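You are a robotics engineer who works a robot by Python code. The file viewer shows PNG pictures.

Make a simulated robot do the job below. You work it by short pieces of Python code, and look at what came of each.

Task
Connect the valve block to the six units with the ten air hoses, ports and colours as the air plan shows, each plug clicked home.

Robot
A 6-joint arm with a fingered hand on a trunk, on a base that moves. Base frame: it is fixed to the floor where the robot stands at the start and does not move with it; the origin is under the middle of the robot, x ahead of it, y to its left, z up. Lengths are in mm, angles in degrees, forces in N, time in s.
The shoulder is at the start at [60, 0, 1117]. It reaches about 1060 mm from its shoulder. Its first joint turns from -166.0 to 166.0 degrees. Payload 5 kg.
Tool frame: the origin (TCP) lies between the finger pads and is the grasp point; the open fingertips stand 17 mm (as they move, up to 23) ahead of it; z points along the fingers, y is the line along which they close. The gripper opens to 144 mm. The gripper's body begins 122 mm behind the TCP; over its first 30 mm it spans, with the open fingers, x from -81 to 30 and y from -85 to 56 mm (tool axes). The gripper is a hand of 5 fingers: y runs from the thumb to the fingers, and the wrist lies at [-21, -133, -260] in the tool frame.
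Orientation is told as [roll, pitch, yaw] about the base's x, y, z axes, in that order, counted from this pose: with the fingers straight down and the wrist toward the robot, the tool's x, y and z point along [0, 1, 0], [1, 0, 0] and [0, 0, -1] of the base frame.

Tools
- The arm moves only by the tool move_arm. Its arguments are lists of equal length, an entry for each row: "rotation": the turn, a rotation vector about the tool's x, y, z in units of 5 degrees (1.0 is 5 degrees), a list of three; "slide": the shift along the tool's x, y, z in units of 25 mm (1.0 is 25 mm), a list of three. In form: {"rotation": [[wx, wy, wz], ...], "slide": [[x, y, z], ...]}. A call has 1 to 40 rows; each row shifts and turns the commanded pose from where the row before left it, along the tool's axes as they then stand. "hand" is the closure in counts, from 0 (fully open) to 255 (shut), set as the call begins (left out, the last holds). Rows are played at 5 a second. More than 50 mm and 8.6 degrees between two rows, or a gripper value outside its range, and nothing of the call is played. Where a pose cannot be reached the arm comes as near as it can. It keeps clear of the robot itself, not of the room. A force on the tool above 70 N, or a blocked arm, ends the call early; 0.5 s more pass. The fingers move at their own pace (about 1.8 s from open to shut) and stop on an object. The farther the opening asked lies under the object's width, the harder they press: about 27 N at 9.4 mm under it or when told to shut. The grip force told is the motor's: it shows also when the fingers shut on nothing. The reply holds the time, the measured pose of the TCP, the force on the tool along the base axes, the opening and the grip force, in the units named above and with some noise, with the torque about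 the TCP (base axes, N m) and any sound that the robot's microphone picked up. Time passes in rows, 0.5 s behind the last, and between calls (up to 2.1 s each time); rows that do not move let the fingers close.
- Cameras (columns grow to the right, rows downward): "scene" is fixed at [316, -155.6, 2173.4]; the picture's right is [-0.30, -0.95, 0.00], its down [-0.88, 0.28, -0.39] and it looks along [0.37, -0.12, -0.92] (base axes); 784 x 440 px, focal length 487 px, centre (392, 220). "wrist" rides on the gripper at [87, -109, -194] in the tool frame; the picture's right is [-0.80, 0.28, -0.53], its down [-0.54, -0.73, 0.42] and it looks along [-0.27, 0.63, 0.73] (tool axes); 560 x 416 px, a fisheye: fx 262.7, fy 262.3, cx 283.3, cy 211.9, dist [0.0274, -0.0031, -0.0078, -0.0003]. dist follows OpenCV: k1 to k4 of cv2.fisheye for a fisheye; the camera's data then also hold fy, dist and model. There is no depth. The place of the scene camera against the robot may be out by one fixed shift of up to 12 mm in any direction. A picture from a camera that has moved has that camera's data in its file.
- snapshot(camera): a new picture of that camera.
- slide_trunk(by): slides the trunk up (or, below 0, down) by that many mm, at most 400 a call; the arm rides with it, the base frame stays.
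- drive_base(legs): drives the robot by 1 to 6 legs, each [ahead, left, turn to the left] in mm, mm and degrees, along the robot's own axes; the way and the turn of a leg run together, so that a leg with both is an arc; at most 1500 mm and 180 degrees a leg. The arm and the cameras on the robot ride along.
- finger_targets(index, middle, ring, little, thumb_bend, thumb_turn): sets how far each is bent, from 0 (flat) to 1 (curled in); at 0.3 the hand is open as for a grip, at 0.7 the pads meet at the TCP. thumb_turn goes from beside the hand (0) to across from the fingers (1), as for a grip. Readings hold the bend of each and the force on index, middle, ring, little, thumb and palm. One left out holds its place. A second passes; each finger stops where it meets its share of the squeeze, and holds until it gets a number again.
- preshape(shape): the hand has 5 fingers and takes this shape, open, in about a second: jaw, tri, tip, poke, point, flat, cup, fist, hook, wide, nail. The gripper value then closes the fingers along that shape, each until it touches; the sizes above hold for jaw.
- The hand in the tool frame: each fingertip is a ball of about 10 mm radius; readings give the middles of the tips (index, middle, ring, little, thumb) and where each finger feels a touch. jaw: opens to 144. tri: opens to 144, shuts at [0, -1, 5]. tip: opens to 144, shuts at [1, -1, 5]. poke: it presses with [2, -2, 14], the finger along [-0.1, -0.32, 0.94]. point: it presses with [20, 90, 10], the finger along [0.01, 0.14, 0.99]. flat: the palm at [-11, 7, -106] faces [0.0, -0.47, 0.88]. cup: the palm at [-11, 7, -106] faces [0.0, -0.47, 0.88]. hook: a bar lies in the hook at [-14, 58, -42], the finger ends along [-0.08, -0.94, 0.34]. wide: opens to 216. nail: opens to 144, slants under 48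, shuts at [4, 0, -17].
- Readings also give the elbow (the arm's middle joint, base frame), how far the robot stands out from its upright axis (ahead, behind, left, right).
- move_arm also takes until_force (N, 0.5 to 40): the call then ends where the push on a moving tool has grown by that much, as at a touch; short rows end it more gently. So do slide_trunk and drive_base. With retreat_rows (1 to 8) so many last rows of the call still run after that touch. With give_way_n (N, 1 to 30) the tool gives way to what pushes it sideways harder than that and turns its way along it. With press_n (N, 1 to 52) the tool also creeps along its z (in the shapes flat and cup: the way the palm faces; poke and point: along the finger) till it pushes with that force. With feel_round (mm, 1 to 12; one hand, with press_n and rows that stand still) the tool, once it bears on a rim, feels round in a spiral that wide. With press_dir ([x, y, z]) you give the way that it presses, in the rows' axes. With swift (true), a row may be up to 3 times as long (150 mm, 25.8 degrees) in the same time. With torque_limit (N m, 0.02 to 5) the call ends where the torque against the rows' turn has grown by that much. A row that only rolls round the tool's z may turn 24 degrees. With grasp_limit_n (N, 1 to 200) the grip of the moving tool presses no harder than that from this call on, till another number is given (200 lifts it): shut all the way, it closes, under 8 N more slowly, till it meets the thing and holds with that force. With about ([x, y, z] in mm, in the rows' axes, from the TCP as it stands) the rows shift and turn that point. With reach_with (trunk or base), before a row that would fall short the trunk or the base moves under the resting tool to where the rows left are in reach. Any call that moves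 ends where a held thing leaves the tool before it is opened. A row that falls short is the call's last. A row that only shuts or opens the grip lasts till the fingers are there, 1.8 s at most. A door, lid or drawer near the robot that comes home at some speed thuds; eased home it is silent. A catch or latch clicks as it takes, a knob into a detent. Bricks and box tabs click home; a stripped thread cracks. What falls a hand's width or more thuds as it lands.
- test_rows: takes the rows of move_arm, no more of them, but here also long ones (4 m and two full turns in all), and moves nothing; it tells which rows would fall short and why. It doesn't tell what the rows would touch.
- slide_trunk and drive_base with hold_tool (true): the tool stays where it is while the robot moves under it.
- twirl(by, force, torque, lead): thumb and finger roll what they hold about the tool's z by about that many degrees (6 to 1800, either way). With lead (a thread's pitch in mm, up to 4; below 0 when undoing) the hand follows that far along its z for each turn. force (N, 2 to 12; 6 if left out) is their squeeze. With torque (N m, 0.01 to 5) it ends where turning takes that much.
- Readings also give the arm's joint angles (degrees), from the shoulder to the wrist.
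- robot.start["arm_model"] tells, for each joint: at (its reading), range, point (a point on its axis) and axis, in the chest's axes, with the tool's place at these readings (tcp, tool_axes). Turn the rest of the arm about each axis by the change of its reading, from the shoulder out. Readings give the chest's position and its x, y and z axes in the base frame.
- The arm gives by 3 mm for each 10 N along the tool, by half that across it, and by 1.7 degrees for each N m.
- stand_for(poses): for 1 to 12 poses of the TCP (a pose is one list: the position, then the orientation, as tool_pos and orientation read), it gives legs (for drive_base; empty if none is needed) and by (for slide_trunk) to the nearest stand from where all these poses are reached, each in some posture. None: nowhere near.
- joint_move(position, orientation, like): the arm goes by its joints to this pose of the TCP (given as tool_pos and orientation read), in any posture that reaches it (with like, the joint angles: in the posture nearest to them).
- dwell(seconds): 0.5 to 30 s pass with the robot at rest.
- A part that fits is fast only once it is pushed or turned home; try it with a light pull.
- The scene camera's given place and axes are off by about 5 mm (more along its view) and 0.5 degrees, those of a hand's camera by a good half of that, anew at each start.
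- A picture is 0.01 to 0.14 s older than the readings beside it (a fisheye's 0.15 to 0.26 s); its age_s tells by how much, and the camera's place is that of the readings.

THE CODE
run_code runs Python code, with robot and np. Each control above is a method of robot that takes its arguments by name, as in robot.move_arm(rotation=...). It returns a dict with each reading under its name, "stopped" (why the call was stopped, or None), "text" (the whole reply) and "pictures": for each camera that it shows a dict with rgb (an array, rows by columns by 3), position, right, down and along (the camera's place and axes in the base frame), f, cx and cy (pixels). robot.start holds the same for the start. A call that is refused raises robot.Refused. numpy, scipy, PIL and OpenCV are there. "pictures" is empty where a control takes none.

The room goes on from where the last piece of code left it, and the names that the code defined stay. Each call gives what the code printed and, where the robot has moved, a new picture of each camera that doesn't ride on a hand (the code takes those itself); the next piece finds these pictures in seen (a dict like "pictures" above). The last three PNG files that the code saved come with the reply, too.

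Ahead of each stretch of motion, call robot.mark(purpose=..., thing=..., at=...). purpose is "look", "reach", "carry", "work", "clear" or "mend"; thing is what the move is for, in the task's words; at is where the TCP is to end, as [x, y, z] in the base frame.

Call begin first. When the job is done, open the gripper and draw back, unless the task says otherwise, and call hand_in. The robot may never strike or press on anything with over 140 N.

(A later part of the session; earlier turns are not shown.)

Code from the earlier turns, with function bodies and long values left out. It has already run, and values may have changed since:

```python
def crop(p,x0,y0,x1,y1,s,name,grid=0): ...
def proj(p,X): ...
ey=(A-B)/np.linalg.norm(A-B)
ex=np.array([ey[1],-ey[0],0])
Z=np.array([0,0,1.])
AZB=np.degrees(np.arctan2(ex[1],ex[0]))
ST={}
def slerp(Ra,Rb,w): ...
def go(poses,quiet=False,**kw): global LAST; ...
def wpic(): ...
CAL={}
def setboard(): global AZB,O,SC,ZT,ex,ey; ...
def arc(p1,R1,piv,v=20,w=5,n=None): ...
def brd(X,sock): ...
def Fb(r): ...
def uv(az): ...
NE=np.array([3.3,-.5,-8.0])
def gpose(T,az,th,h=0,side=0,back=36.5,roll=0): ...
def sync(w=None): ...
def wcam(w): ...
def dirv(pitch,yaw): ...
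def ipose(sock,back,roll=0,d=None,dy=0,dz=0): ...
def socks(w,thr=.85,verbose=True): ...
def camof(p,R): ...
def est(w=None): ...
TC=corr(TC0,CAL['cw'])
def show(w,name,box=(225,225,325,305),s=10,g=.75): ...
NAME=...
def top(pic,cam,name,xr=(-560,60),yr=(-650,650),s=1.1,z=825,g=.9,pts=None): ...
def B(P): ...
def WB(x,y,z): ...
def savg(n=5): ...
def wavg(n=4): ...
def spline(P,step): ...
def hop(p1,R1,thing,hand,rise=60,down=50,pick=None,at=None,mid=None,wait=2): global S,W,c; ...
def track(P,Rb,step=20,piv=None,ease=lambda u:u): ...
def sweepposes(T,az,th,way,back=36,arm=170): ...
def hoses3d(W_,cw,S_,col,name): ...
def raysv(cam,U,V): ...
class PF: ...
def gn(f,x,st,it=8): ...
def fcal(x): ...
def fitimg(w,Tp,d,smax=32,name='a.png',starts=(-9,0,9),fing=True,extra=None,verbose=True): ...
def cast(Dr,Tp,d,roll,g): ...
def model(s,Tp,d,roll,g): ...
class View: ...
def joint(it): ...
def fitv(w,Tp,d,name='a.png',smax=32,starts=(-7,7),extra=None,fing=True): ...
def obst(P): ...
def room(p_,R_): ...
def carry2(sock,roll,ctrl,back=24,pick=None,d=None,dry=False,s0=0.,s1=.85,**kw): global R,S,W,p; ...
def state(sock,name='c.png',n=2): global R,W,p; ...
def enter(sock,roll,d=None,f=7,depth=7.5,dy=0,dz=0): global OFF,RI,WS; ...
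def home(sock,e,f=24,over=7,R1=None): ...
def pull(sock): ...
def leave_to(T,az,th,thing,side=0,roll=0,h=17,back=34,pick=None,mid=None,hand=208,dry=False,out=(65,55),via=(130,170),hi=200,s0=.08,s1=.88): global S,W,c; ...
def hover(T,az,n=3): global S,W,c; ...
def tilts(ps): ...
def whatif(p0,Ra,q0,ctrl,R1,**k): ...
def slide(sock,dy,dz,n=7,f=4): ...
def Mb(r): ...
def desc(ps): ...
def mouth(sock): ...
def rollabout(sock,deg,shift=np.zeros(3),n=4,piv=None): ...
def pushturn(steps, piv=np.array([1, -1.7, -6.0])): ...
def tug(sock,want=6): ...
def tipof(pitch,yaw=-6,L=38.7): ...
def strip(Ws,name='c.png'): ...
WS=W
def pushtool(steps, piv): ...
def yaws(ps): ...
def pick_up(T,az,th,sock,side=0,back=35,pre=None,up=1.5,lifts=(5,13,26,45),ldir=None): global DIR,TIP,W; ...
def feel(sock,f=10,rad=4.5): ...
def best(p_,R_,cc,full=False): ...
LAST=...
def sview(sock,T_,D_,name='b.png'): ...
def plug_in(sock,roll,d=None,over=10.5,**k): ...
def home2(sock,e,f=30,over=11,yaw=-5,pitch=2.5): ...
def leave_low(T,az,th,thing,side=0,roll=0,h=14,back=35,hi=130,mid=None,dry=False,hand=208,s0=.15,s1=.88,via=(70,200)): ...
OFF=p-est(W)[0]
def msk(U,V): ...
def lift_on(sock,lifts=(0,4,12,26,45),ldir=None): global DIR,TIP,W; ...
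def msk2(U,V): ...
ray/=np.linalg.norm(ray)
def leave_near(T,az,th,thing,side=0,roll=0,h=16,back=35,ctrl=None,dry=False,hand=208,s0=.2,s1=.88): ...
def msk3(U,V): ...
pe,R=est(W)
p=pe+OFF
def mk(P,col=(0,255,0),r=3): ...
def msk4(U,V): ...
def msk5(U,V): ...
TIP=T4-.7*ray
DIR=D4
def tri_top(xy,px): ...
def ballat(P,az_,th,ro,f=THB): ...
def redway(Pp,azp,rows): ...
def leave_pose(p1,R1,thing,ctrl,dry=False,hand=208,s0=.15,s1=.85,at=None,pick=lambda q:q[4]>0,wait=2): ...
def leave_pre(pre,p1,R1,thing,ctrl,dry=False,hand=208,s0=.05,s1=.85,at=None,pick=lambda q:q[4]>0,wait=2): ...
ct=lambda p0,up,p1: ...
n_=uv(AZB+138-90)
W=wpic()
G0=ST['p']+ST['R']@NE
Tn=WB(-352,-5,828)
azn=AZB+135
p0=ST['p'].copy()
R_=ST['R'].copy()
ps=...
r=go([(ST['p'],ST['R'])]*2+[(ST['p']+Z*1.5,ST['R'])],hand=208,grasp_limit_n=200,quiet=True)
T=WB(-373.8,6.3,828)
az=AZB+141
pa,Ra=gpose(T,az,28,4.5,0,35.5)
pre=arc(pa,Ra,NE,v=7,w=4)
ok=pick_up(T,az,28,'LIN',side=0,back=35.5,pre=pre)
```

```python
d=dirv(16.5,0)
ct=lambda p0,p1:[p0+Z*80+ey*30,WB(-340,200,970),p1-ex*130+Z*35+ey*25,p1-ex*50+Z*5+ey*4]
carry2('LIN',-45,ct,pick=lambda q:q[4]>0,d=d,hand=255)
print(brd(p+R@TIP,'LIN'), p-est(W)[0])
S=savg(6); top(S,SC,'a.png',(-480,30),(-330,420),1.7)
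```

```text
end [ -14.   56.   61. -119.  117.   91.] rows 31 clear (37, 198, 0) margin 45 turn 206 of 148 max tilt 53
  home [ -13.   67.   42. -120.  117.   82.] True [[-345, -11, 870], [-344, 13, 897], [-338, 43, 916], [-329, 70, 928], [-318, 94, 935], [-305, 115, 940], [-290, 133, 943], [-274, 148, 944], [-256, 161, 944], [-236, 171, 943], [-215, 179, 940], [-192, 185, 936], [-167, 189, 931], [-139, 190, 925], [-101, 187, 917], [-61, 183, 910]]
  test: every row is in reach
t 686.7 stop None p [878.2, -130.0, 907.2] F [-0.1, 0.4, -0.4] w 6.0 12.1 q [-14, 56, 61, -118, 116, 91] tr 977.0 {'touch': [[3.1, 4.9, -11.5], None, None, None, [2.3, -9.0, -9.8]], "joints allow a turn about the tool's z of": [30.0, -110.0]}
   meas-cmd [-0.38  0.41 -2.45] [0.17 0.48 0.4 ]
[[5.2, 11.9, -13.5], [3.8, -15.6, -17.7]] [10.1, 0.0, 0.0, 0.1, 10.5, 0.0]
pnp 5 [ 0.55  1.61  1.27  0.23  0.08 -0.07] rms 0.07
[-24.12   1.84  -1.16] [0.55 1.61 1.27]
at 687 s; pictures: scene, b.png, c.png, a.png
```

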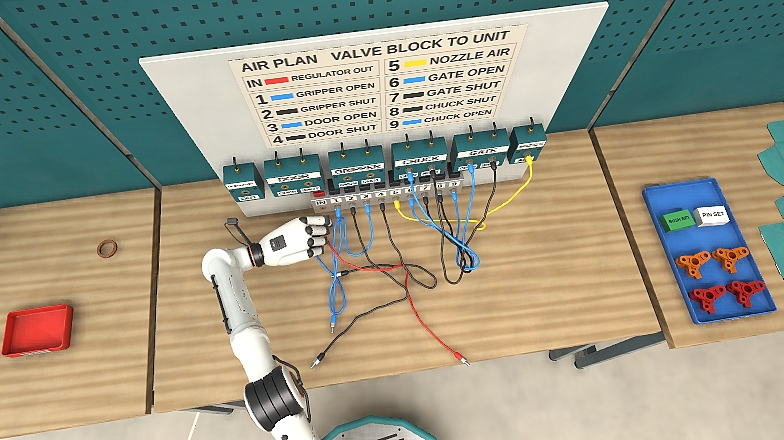

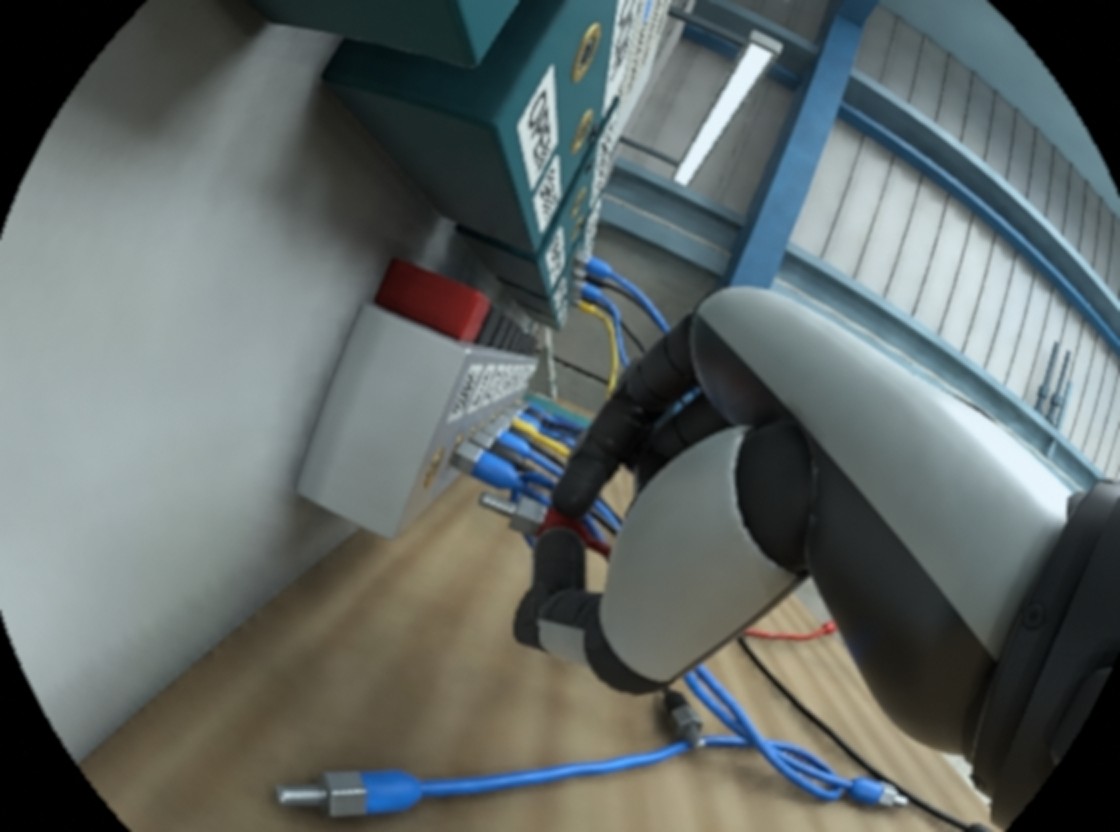

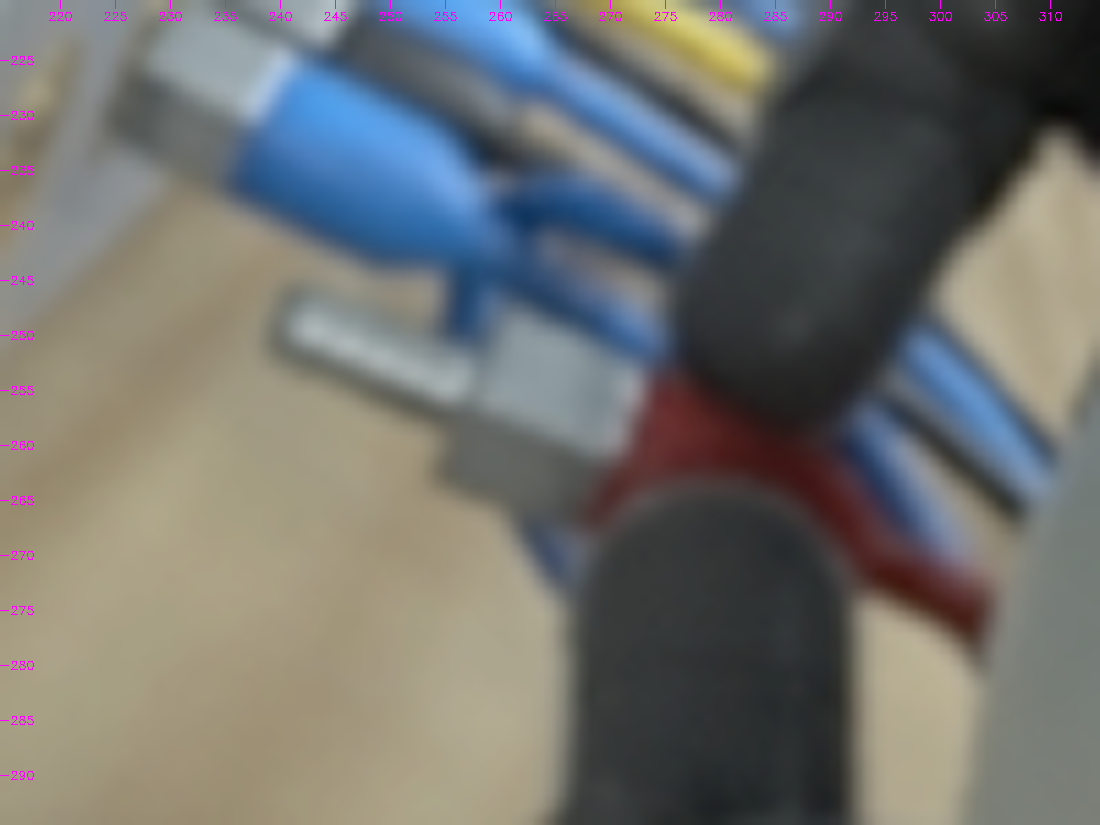

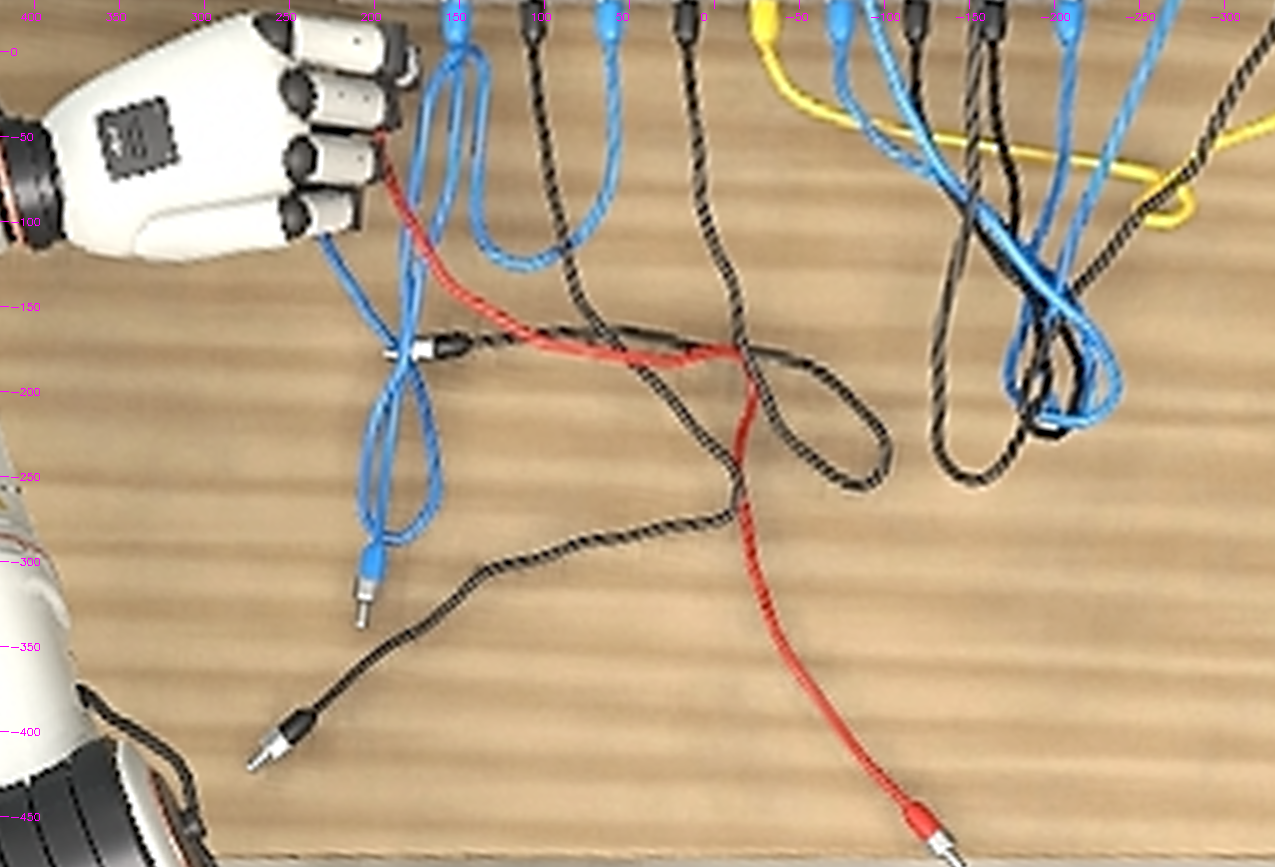

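```python
def msk6(U,V): return ~(V<244.5)&~((U>=252.5)&(U<260)&(V<251.3+(U-253)*.35))&~((U>=260)&(V<248.3+(U-260)*.45))&~((U>258.5)&(V>264.6+(U-259)*.4))
T1,D1=TIP.copy(),DIR.copy()
T2,D2=fitv(W,TIP,DIR,starts=(-6,6),extra=msk6); print(T2,D2)
for t in (T1,T2): print(brd(p+R@t,'LIN'),proj(TC,t))
```

```text
rms 4.43 tip [39.7 -4.2 -1.3] pitch 15.7 yaw -2.4 pinch at 37.8
  rms 4.44 tip [39.7 -4.3 -1.4] pitch 15.4 yaw -2.7 pinch at 37.8
  rms 4.44 tip [39.7 -4.3 -1.6] pitch 15.6 yaw -2.2 pinch at 37.8
[39.69 -4.24 -1.41] [ 0.96 -0.04  0.27]
[-24.12   1.84  -1.16] [240.12 247.68]
[-23.6    6.61  -0.07] [239.12 247.7 ]
at 687 s; pictures: a.png
```

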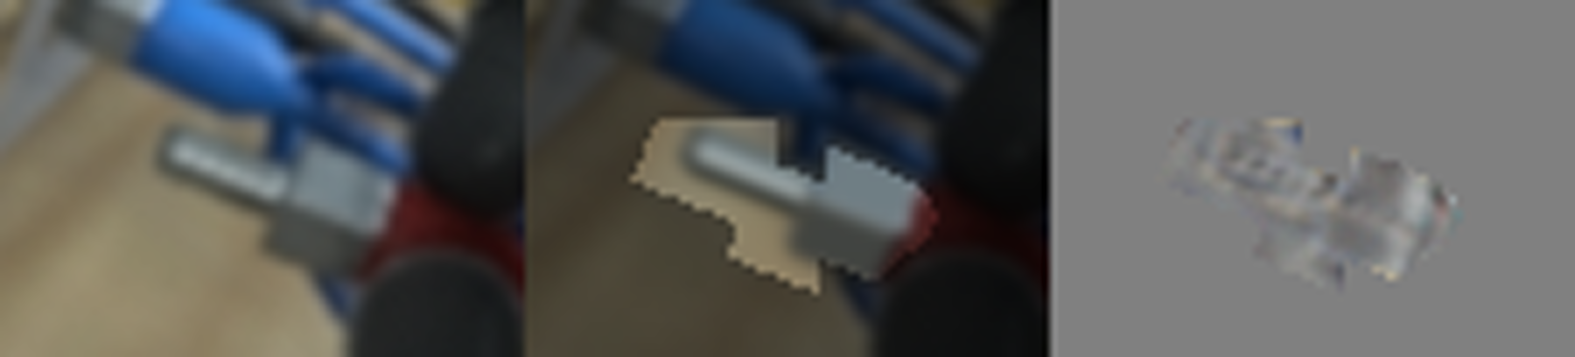

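```python
TIP=T2+3.3*ray; DIR=dirv(17,-.5)
def near(sock,roll,gap=4.5,d=None):
    global OFF,WS,RI
    OFF=p-est(W)[0]; WS=W; ST['p'],ST['R']=p,R
    robot.mark(purpose='work',thing='hose plug into '+NAME[sock],at=(CAL['P'][sock]-20*ex).round().tolist())
    p1,RI=ipose(sock,gap,roll,d)
    go(arc(p1,RI,TIP,v=6,w=2.5),quiet=True)
    e=state(sock,n=4); cm=camof(p,R); print('socket px',proj(cm,CAL['P'][sock]),'axis at tip',proj(cm,CAL['P'][sock]+ex*e[0]),'tip px',proj(TC,TIP))
    o=socks(W,verbose=True); return e
e=near('LIN',-45)
```

```text
tip [-5.37 -0.71  1.13] F [-0.5 -0.6  0.7] grip 6.0 12.2 [[5.2, 11.9, -13.5], [3.8, -15.6, -17.7]] heard None shift [ 1. -0.]
socket px [232.8  246.64] axis at tip [238.56 249.06] tip px [239.16 247.69]
  DO [-0.1  1.9] 0.91;  DS [0.2 1. ] 0.87;  GrO [ 0.7 -0.4] 0.64;  GrS [ 0. -1.] 0.27;  LIN [-1.  1.] 0.73;
at 688 s; pictures: scene, c.png
```

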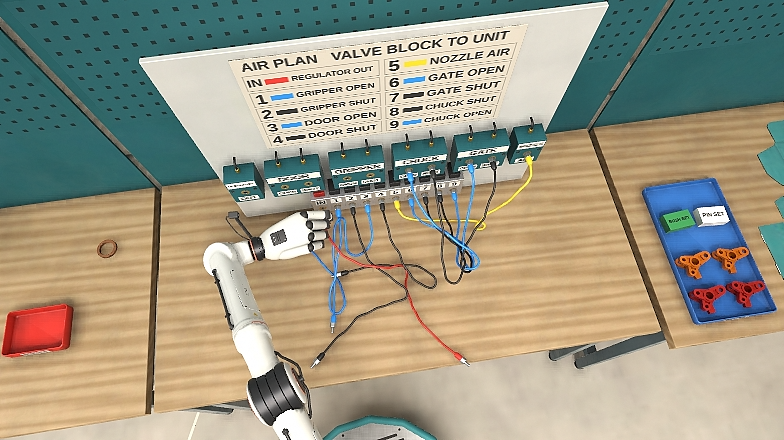

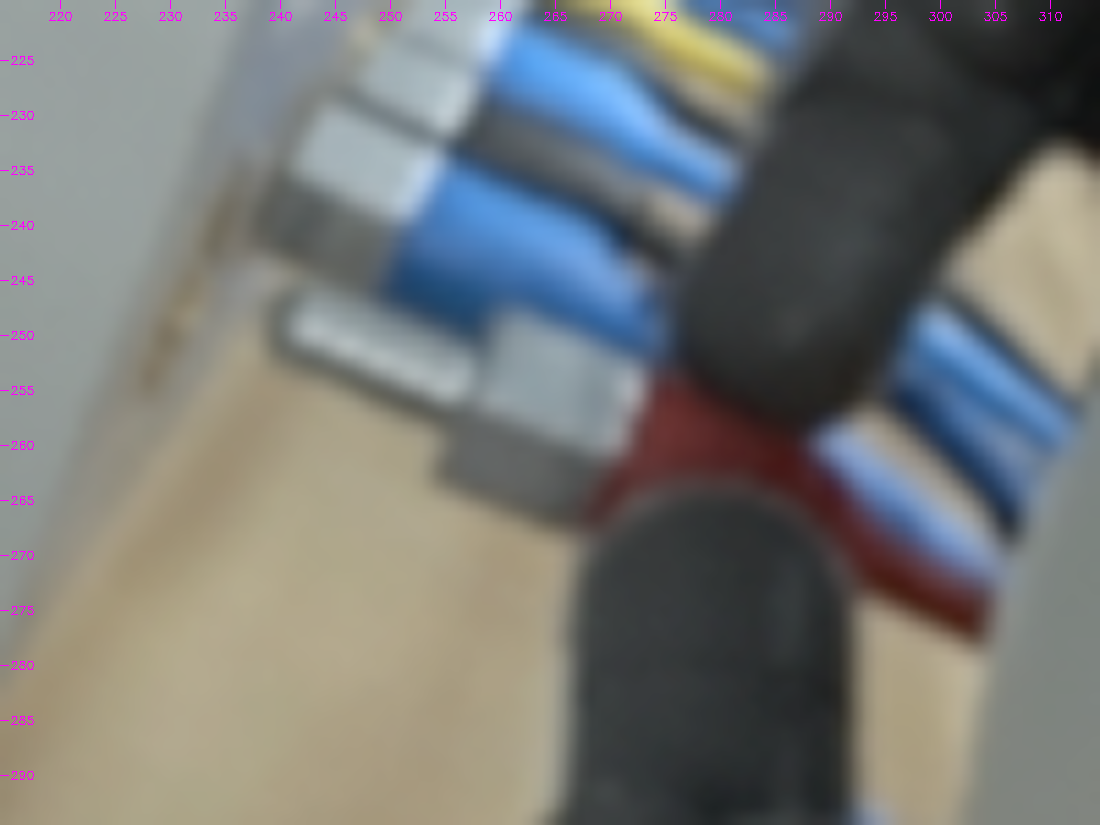

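```python
def straight_in(sock,e,dy=0,dz=0,f=6,depth=7.5,**k):
    p0=ST['p'].copy(); R_=ST['R']; dl=ey*dy+Z*dz; L=-e[0]+depth
    ss=[max(0.5,-e[0]-2.5)]; 
    while ss[-1]<L-.5: ss.append(min(L,ss[-1]+(1.6 if len(ss)<4 else 2.4)))
    go([(p0+dl+ex*s,R_) for s in ss],until_force=f,quiet=True); print(LAST['stopped'] and LAST['stopped'][:18])
    e=state(sock); print(mouth(sock))
    if e[0]<4.2 or (Fb(LAST)[0]<-6 and e[0]<5.5): print('ON THE RIM?'); return False,e
    sn,e=home2(sock,e-np.array([1.,0,0]),**k)
    if not sn: print('NO SNAP'); return False,e
    return pull(sock)>2.5,e
ok,e=straight_in('LIN',e,dy=.4,dz=-.2,over=11.5); print(ok)
```

```text
None
tip [6.29 0.18 1.83] F [-4.3  0.2 -0.6] grip 5.9 24.2 [[5.2, 11.9, -13.5], [3.8, -15.2, -17.4]] heard None shift [1.  0.4]
[-19. -36.  -3.]
None
tip [23.73 -0.29  4.12] F [-20.9   1.   -0.2] grip 4.9 27.1 [[6.5, 13.1, -15.4], [-2.1, -15.3, -18.4]] heard snap shift [0.5 5. ]
[ 16.  30. -36.] [26.9, 0.0, 0.1, 0.1, 27.6, 0.0] [[2.7, 5.6, -8.5], None, None, None, [1.9, -7.2, -10.2]]
pull 10.6
True
at 693 s; pictures: scene, c.png
```

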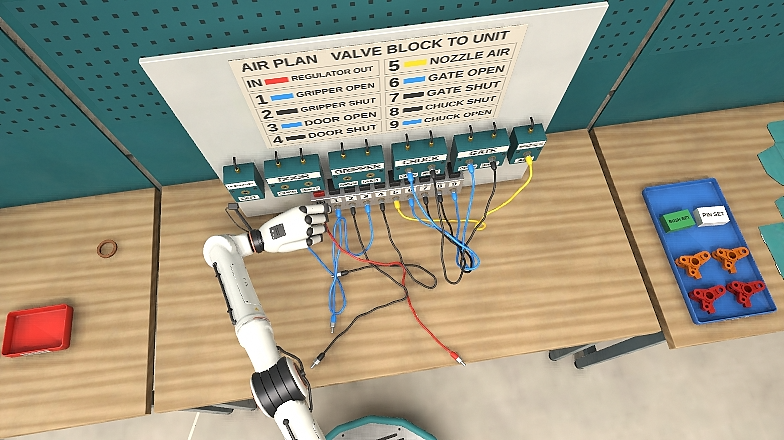

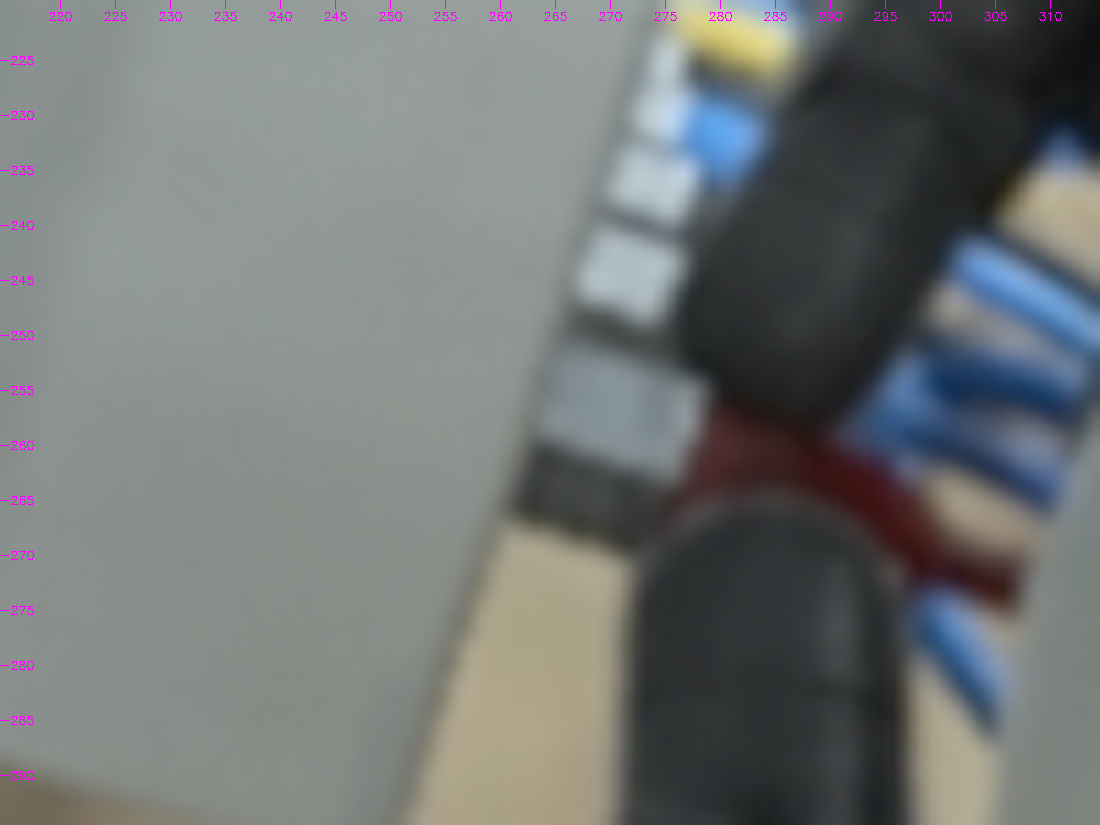

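```python
S=savg(10); top(S,SC,'a.png',(-500,30),(-250,420),1.9); top(S,SC,'b.png',(-360,-80),(-60,260),3.6,z=828)
cc=np.array(LAST['chest position']); print(B(cc),LAST['stands out'])
d=dirv(16,0)
picks={'A2':(WB(-5,305,828),30),'B2':(WB(-177,192,828),95),'A1':(WB(-338,207,828),175),'C2':(WB(-422,273,828),135),'red':(WB(-475,-135,828),215),'red2':(WB(-420,-80,828),195)}
for bx,by,tz in [(-860,175,1117),(-816,175,1117),(-816,175,1160),(-816,100,1117),(-816,100,1170),(-816,250,1117),(-800,175,1100),(-816,175,1080)]:
    c_=WB(bx,by,tz)
    print((bx,by,tz),{k:best(*ipose(k,-24,ro,d),c_) for k,ro in [('GrS',10),('GrO',10),('DS',10),('DO',10),('REG',10)]},{k:best(*gpose(t,AZB+a,28,back=35),c_) for k,(t,a) in picks.items()})
```

```text
[-860.19  175.96  977.3 ] [915.0, 319.0, 319.0, 319.0]
(-860, 175, 1117) {'GrS': '48(j3)/82', 'GrO': '48(j3)/84', 'DS': '45(j3)/91', 'DO': '38(j3)/97', 'REG': 'none'} {'A2': '26(j6)/33', 'B2': '44(j3)/42', 'A1': '39(j6)/96', 'C2': '23(j3)/60', 'red': '-7(j6)/111', 'red2': '2(j6)/119'}
(-816, 175, 1117) {'GrS': '64(j3)/75', 'GrO': '64(j3)/78', 'DS': '61(j3)/84', 'DO': '57(j3)/89', 'REG': '44(j3)/101'} {'A2': '16(j6)/33', 'B2': '36(j3)/43', 'A1': '38(j6)/91', 'C2': '16(j3)/59', 'red': '-5(j6)/104', 'red2': '4(j6)/112'}
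(-816, 175, 1160) {'GrS': '67(j3)/69', 'GrO': '68(j3)/72', 'DS': '65(j3)/79', 'DO': '61(j3)/84', 'REG': '49(j3)/94'} {'A2': '9(j6)/33', 'B2': '38(j3)/43', 'A1': '37(j6)/87', 'C2': '18(j3)/56', 'red': '-3(j6)/100', 'red2': '6(j6)/108'}
(-816, 100, 1117) {'GrS': '64(j3)/78', 'GrO': '63(j3)/82', 'DS': '56(j3)/91', 'DO': '48(j3)/97', 'REG': '21(j3)/117'} {'A2': '22(j6)/39', 'B2': '32(j3)/38', 'A1': '43(j6)/86', 'C2': '13(j3)/54', 'red': '0(j6)/99', 'red2': '11(j6)/104'}
(-816, 100, 1170) {'GrS': '69(j3)/72', 'GrO': '67(j3)/76', 'DS': '61(j3)/84', 'DO': '54(j3)/90', 'REG': '33(j3)/105'} {'A2': '15(j6)/38', 'B2': '34(j3)/39', 'A1': '42(j6)/82', 'C2': '16(j3)/52', 'red': '3(j6)/93', 'red2': '13(j6)/99'}
(-816, 250, 1117) {'GrS': '61(j3)/72', 'GrO': '63(j3)/74', 'DS': '64(j3)/79', 'DO': '62(j3)/83', 'REG': '55(j3)/92'} {'A2': '11(j6)/28', 'B2': '42(j3)/48', 'A1': '33(j6)/97', 'C2': '22(j3)/64', 'red': '-1(j6)/111', 'red2': '-4(j6)/122'}
(-800, 175, 1100) {'GrS': '67(j3)/75', 'GrO': '67(j3)/78', 'DS': '65(j3)/85', 'DO': '60(j3)/90', 'REG': '48(j3)/101'} {'A2': '16(j6)/34', 'B2': '33(j3)/43', 'A1': '38(j6)/91', 'C2': '13(j3)/60', 'red': '-6(j6)/104', 'red2': '4(j6)/111'}
(-816, 175, 1080) {'GrS': '60(j3)/80', 'GrO': '60(j3)/83', 'DS': '57(j3)/90', 'DO': '52(j3)/95', 'REG': '38(j3)/107'} {'A2': '23(j6)/34', 'B2': '35(j3)/43', 'A1': '38(j6)/94', 'C2': '15(j3)/61', 'red': '-7(j6)/108', 'red2': '2(j6)/116'}
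at 693 s; pictures: a.png, b.png
```

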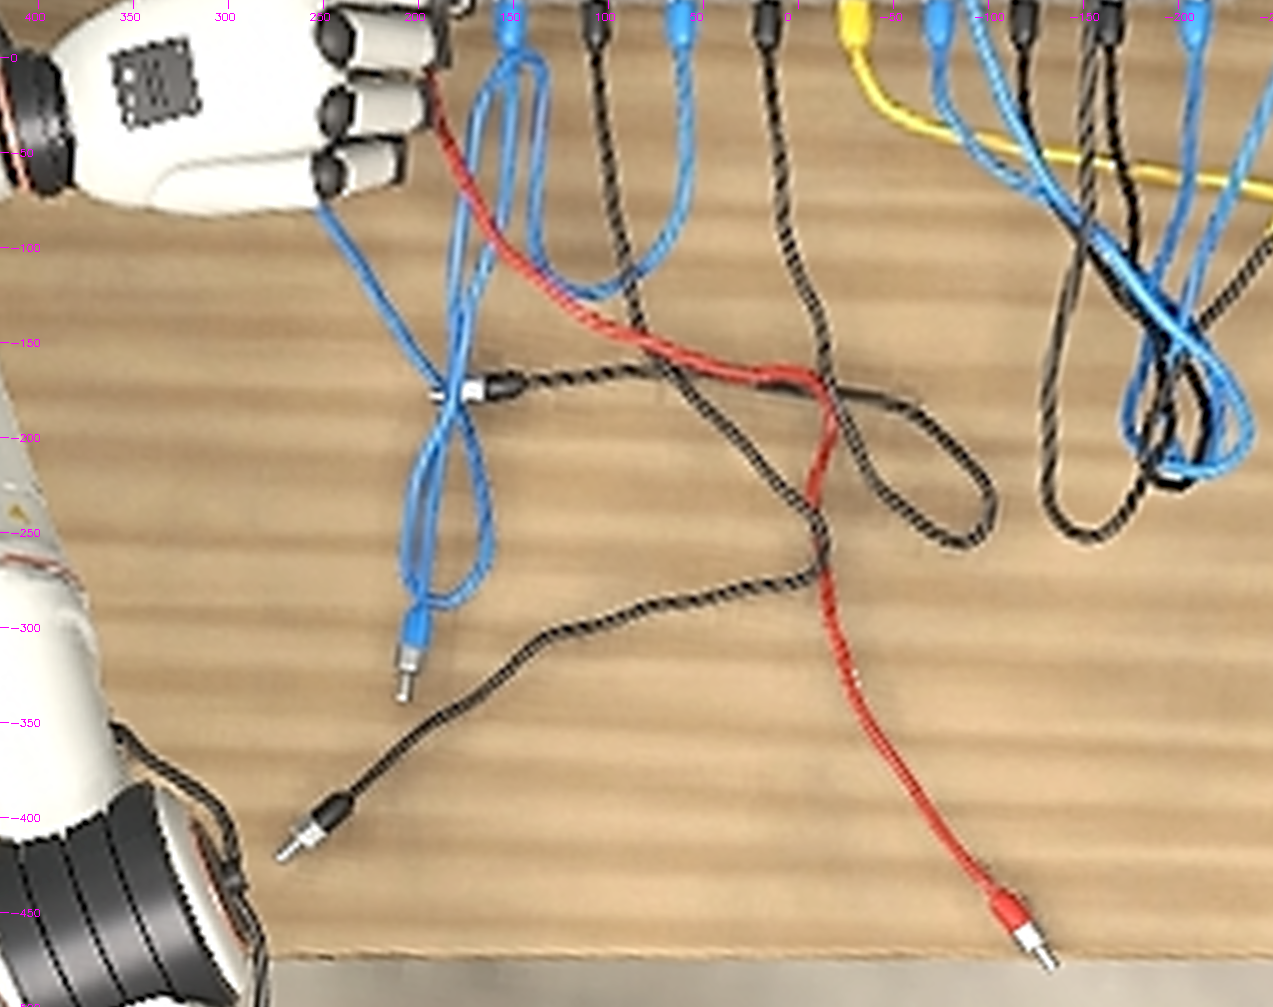

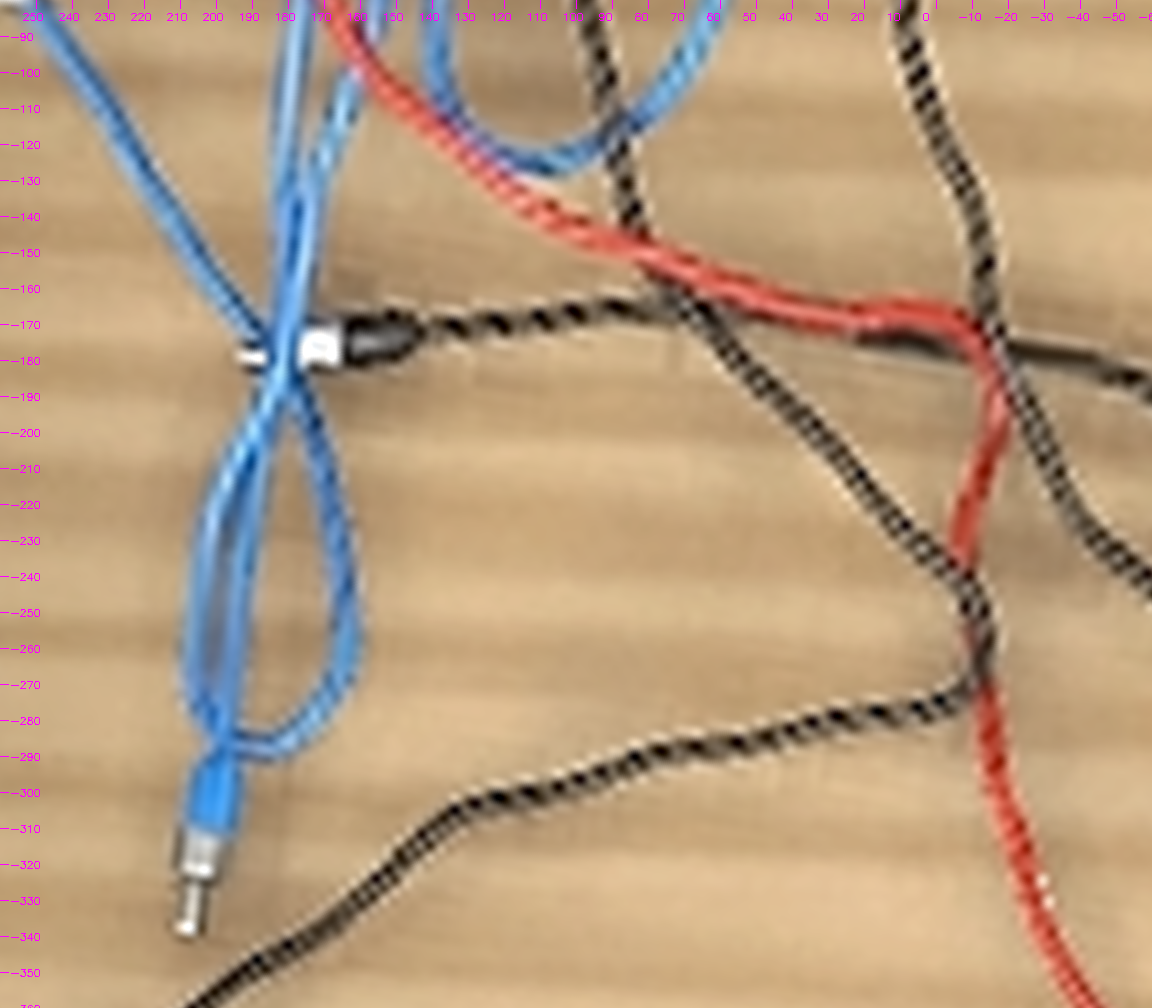

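```python
W=wavg(3); c=wcam(W); top(W,c,'a.png',(-90,30),(240,360),8,z=829); crop(W,0,0,560,416,2,'b.png')
```

```text
at 693 s; pictures: a.png, b.png
```

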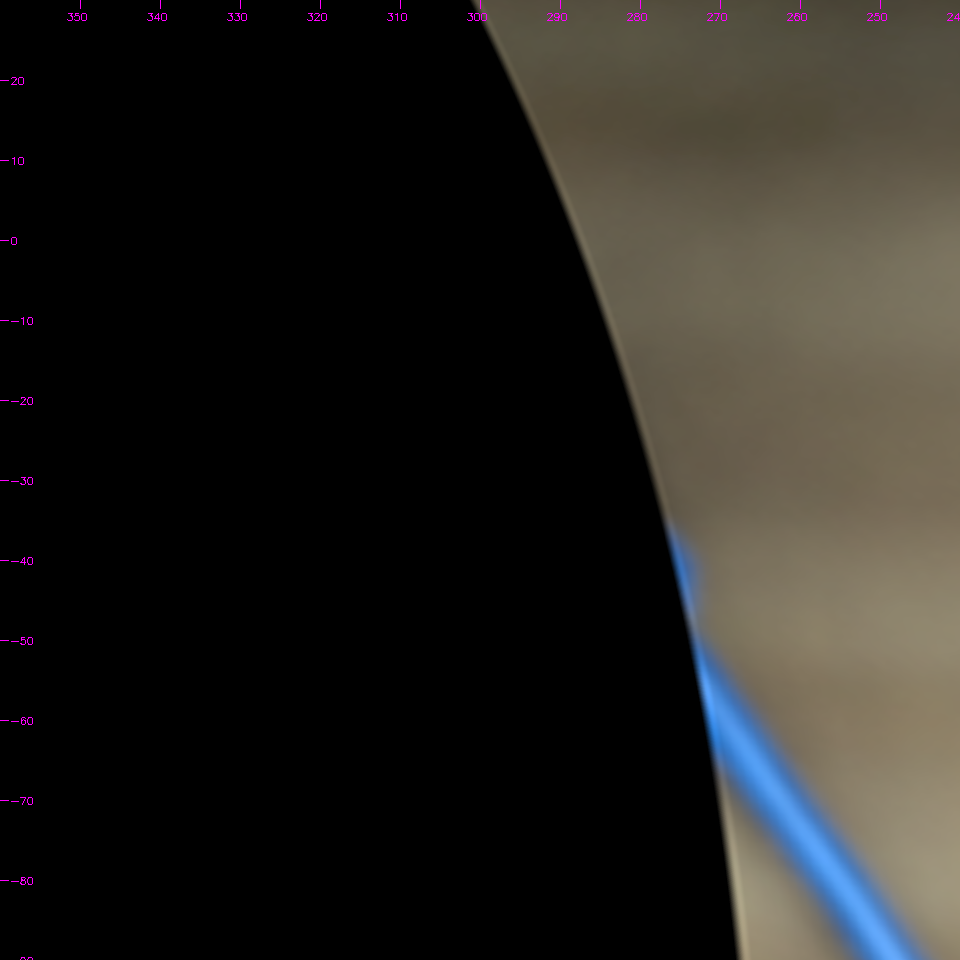

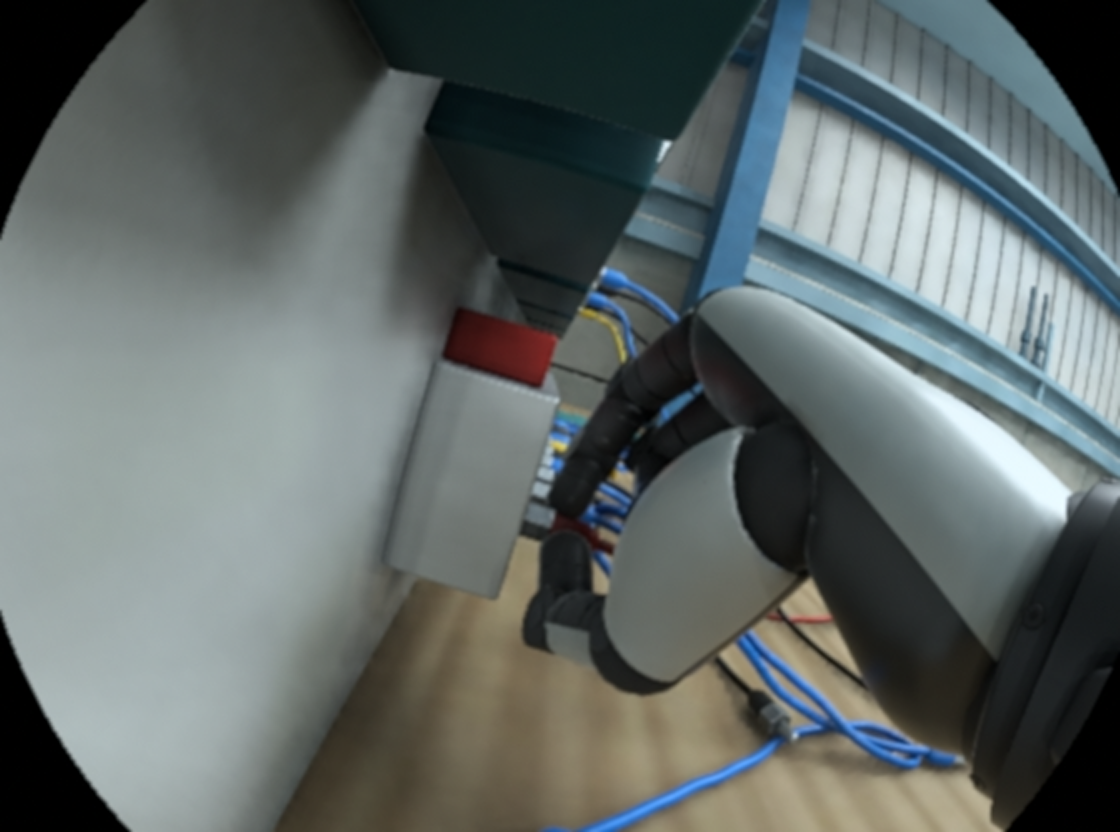

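```python
c0=wcam(WS); top(WS,c0,'a.png',(-90,30),(240,360),8,z=829)
e_=est(); ST['p'],ST['R']=e_[0]+OFF-ex*2,e_[1]
T=WB(-5,304,828); az=AZB+33
p1,R1=gpose(T,az,28,h=16,back=35); print(best(p1,R1,cc,True),room(p1,R1))
ct=lambda p0,up,p1:[p0+up*30-ex*55,p1+Z*105-ex*70-ey*20,p1+Z*55-ex*12]
leave_pre([(11,4),(25,19)],p1,R1,'blue hose plug',ct,dry=True,s0=.15)
```

```text
[-5.0, 34.0, 90.0, -67.0, 36.0, 115.0] [ 86. 168. 128.  88.  50.  59.  20.  40.  21.  27.  71.  23.  33.]
  end [ -5.  34.  90. -67.  36. 115.] rows 13 clear (16, 0, 0) margin 40 turn 68 of 61 max tilt 50
   [[-24, 190, 916], [-51, 206, 930], [-76, 228, 935], [-81, 245, 929], [-77, 259, 918], [-67, 270, 901], [-48, 281, 870], [-33, 285, 833]]
   cam [[4, 414, 989], [-11, 424, 999], [-22, 429, 1003], [-43, 442, 1007], [-65, 452, 1012]] [19, 16, 22, 42, 64, 71, 71, 66, 59, 50, 39, 30, 28, 20, 20]
at 693 s; pictures: a.png
```

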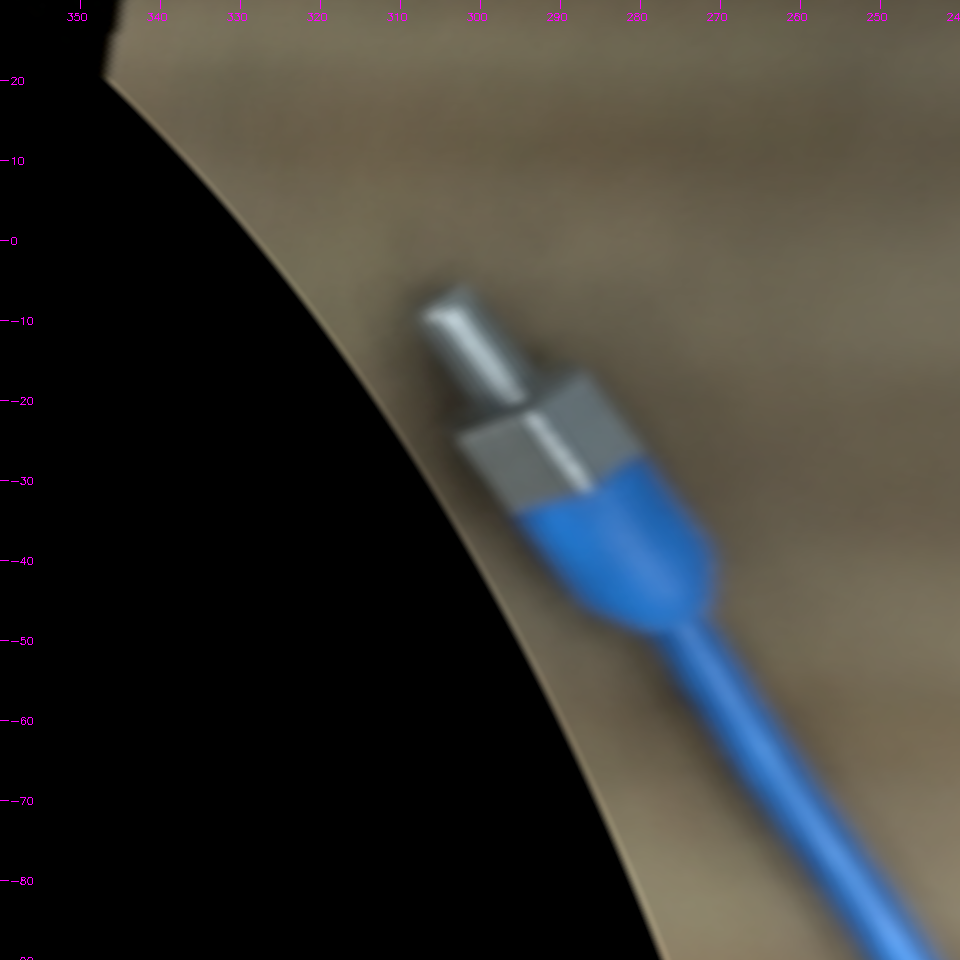

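```python
T=WB(-7.3,304.8,828); az=AZB+35.5
p1,R1=gpose(T,az,28,h=15,back=35)
if leave_pre([(11,4),(25,19)],p1,R1,'blue hose plug',ct,s0=.15,at=gpose(T,az,28,back=35)[0]): hover(T,az)
```

```text
end [ -4.  33.  91. -67.  33. 114.] rows 13 clear (16, 0, 0) margin 40 turn 70 of 63 max tilt 50
   [[-24, 190, 916], [-51, 206, 930], [-77, 228, 934], [-82, 244, 929], [-78, 258, 918], [-68, 270, 900], [-50, 281, 870], [-35, 285, 832]]
   cam [[4, 414, 989], [-11, 424, 999], [-23, 429, 1003], [-44, 442, 1007], [-66, 452, 1011]] [19, 16, 22, 43, 64, 71, 70, 66, 59, 49, 39, 30, 28, 20, 19]
  test: every row is in reach
t 698.6 stop None p [919.9, -34.2, 834.1] F [0.0, -0.4, 0.7] w 27.5 0.1 q [-4, 33, 91, -67, 33, 114] tr 976.7 {"joints allow a turn about the tool's z of": [80.0, -20.0]}
   meas-cmd [ 0.07 -0.71  2.19] [ 0.18 -0.36 -0.  ]
at 699 s; pictures: scene, a.png, b.png, c.png
```

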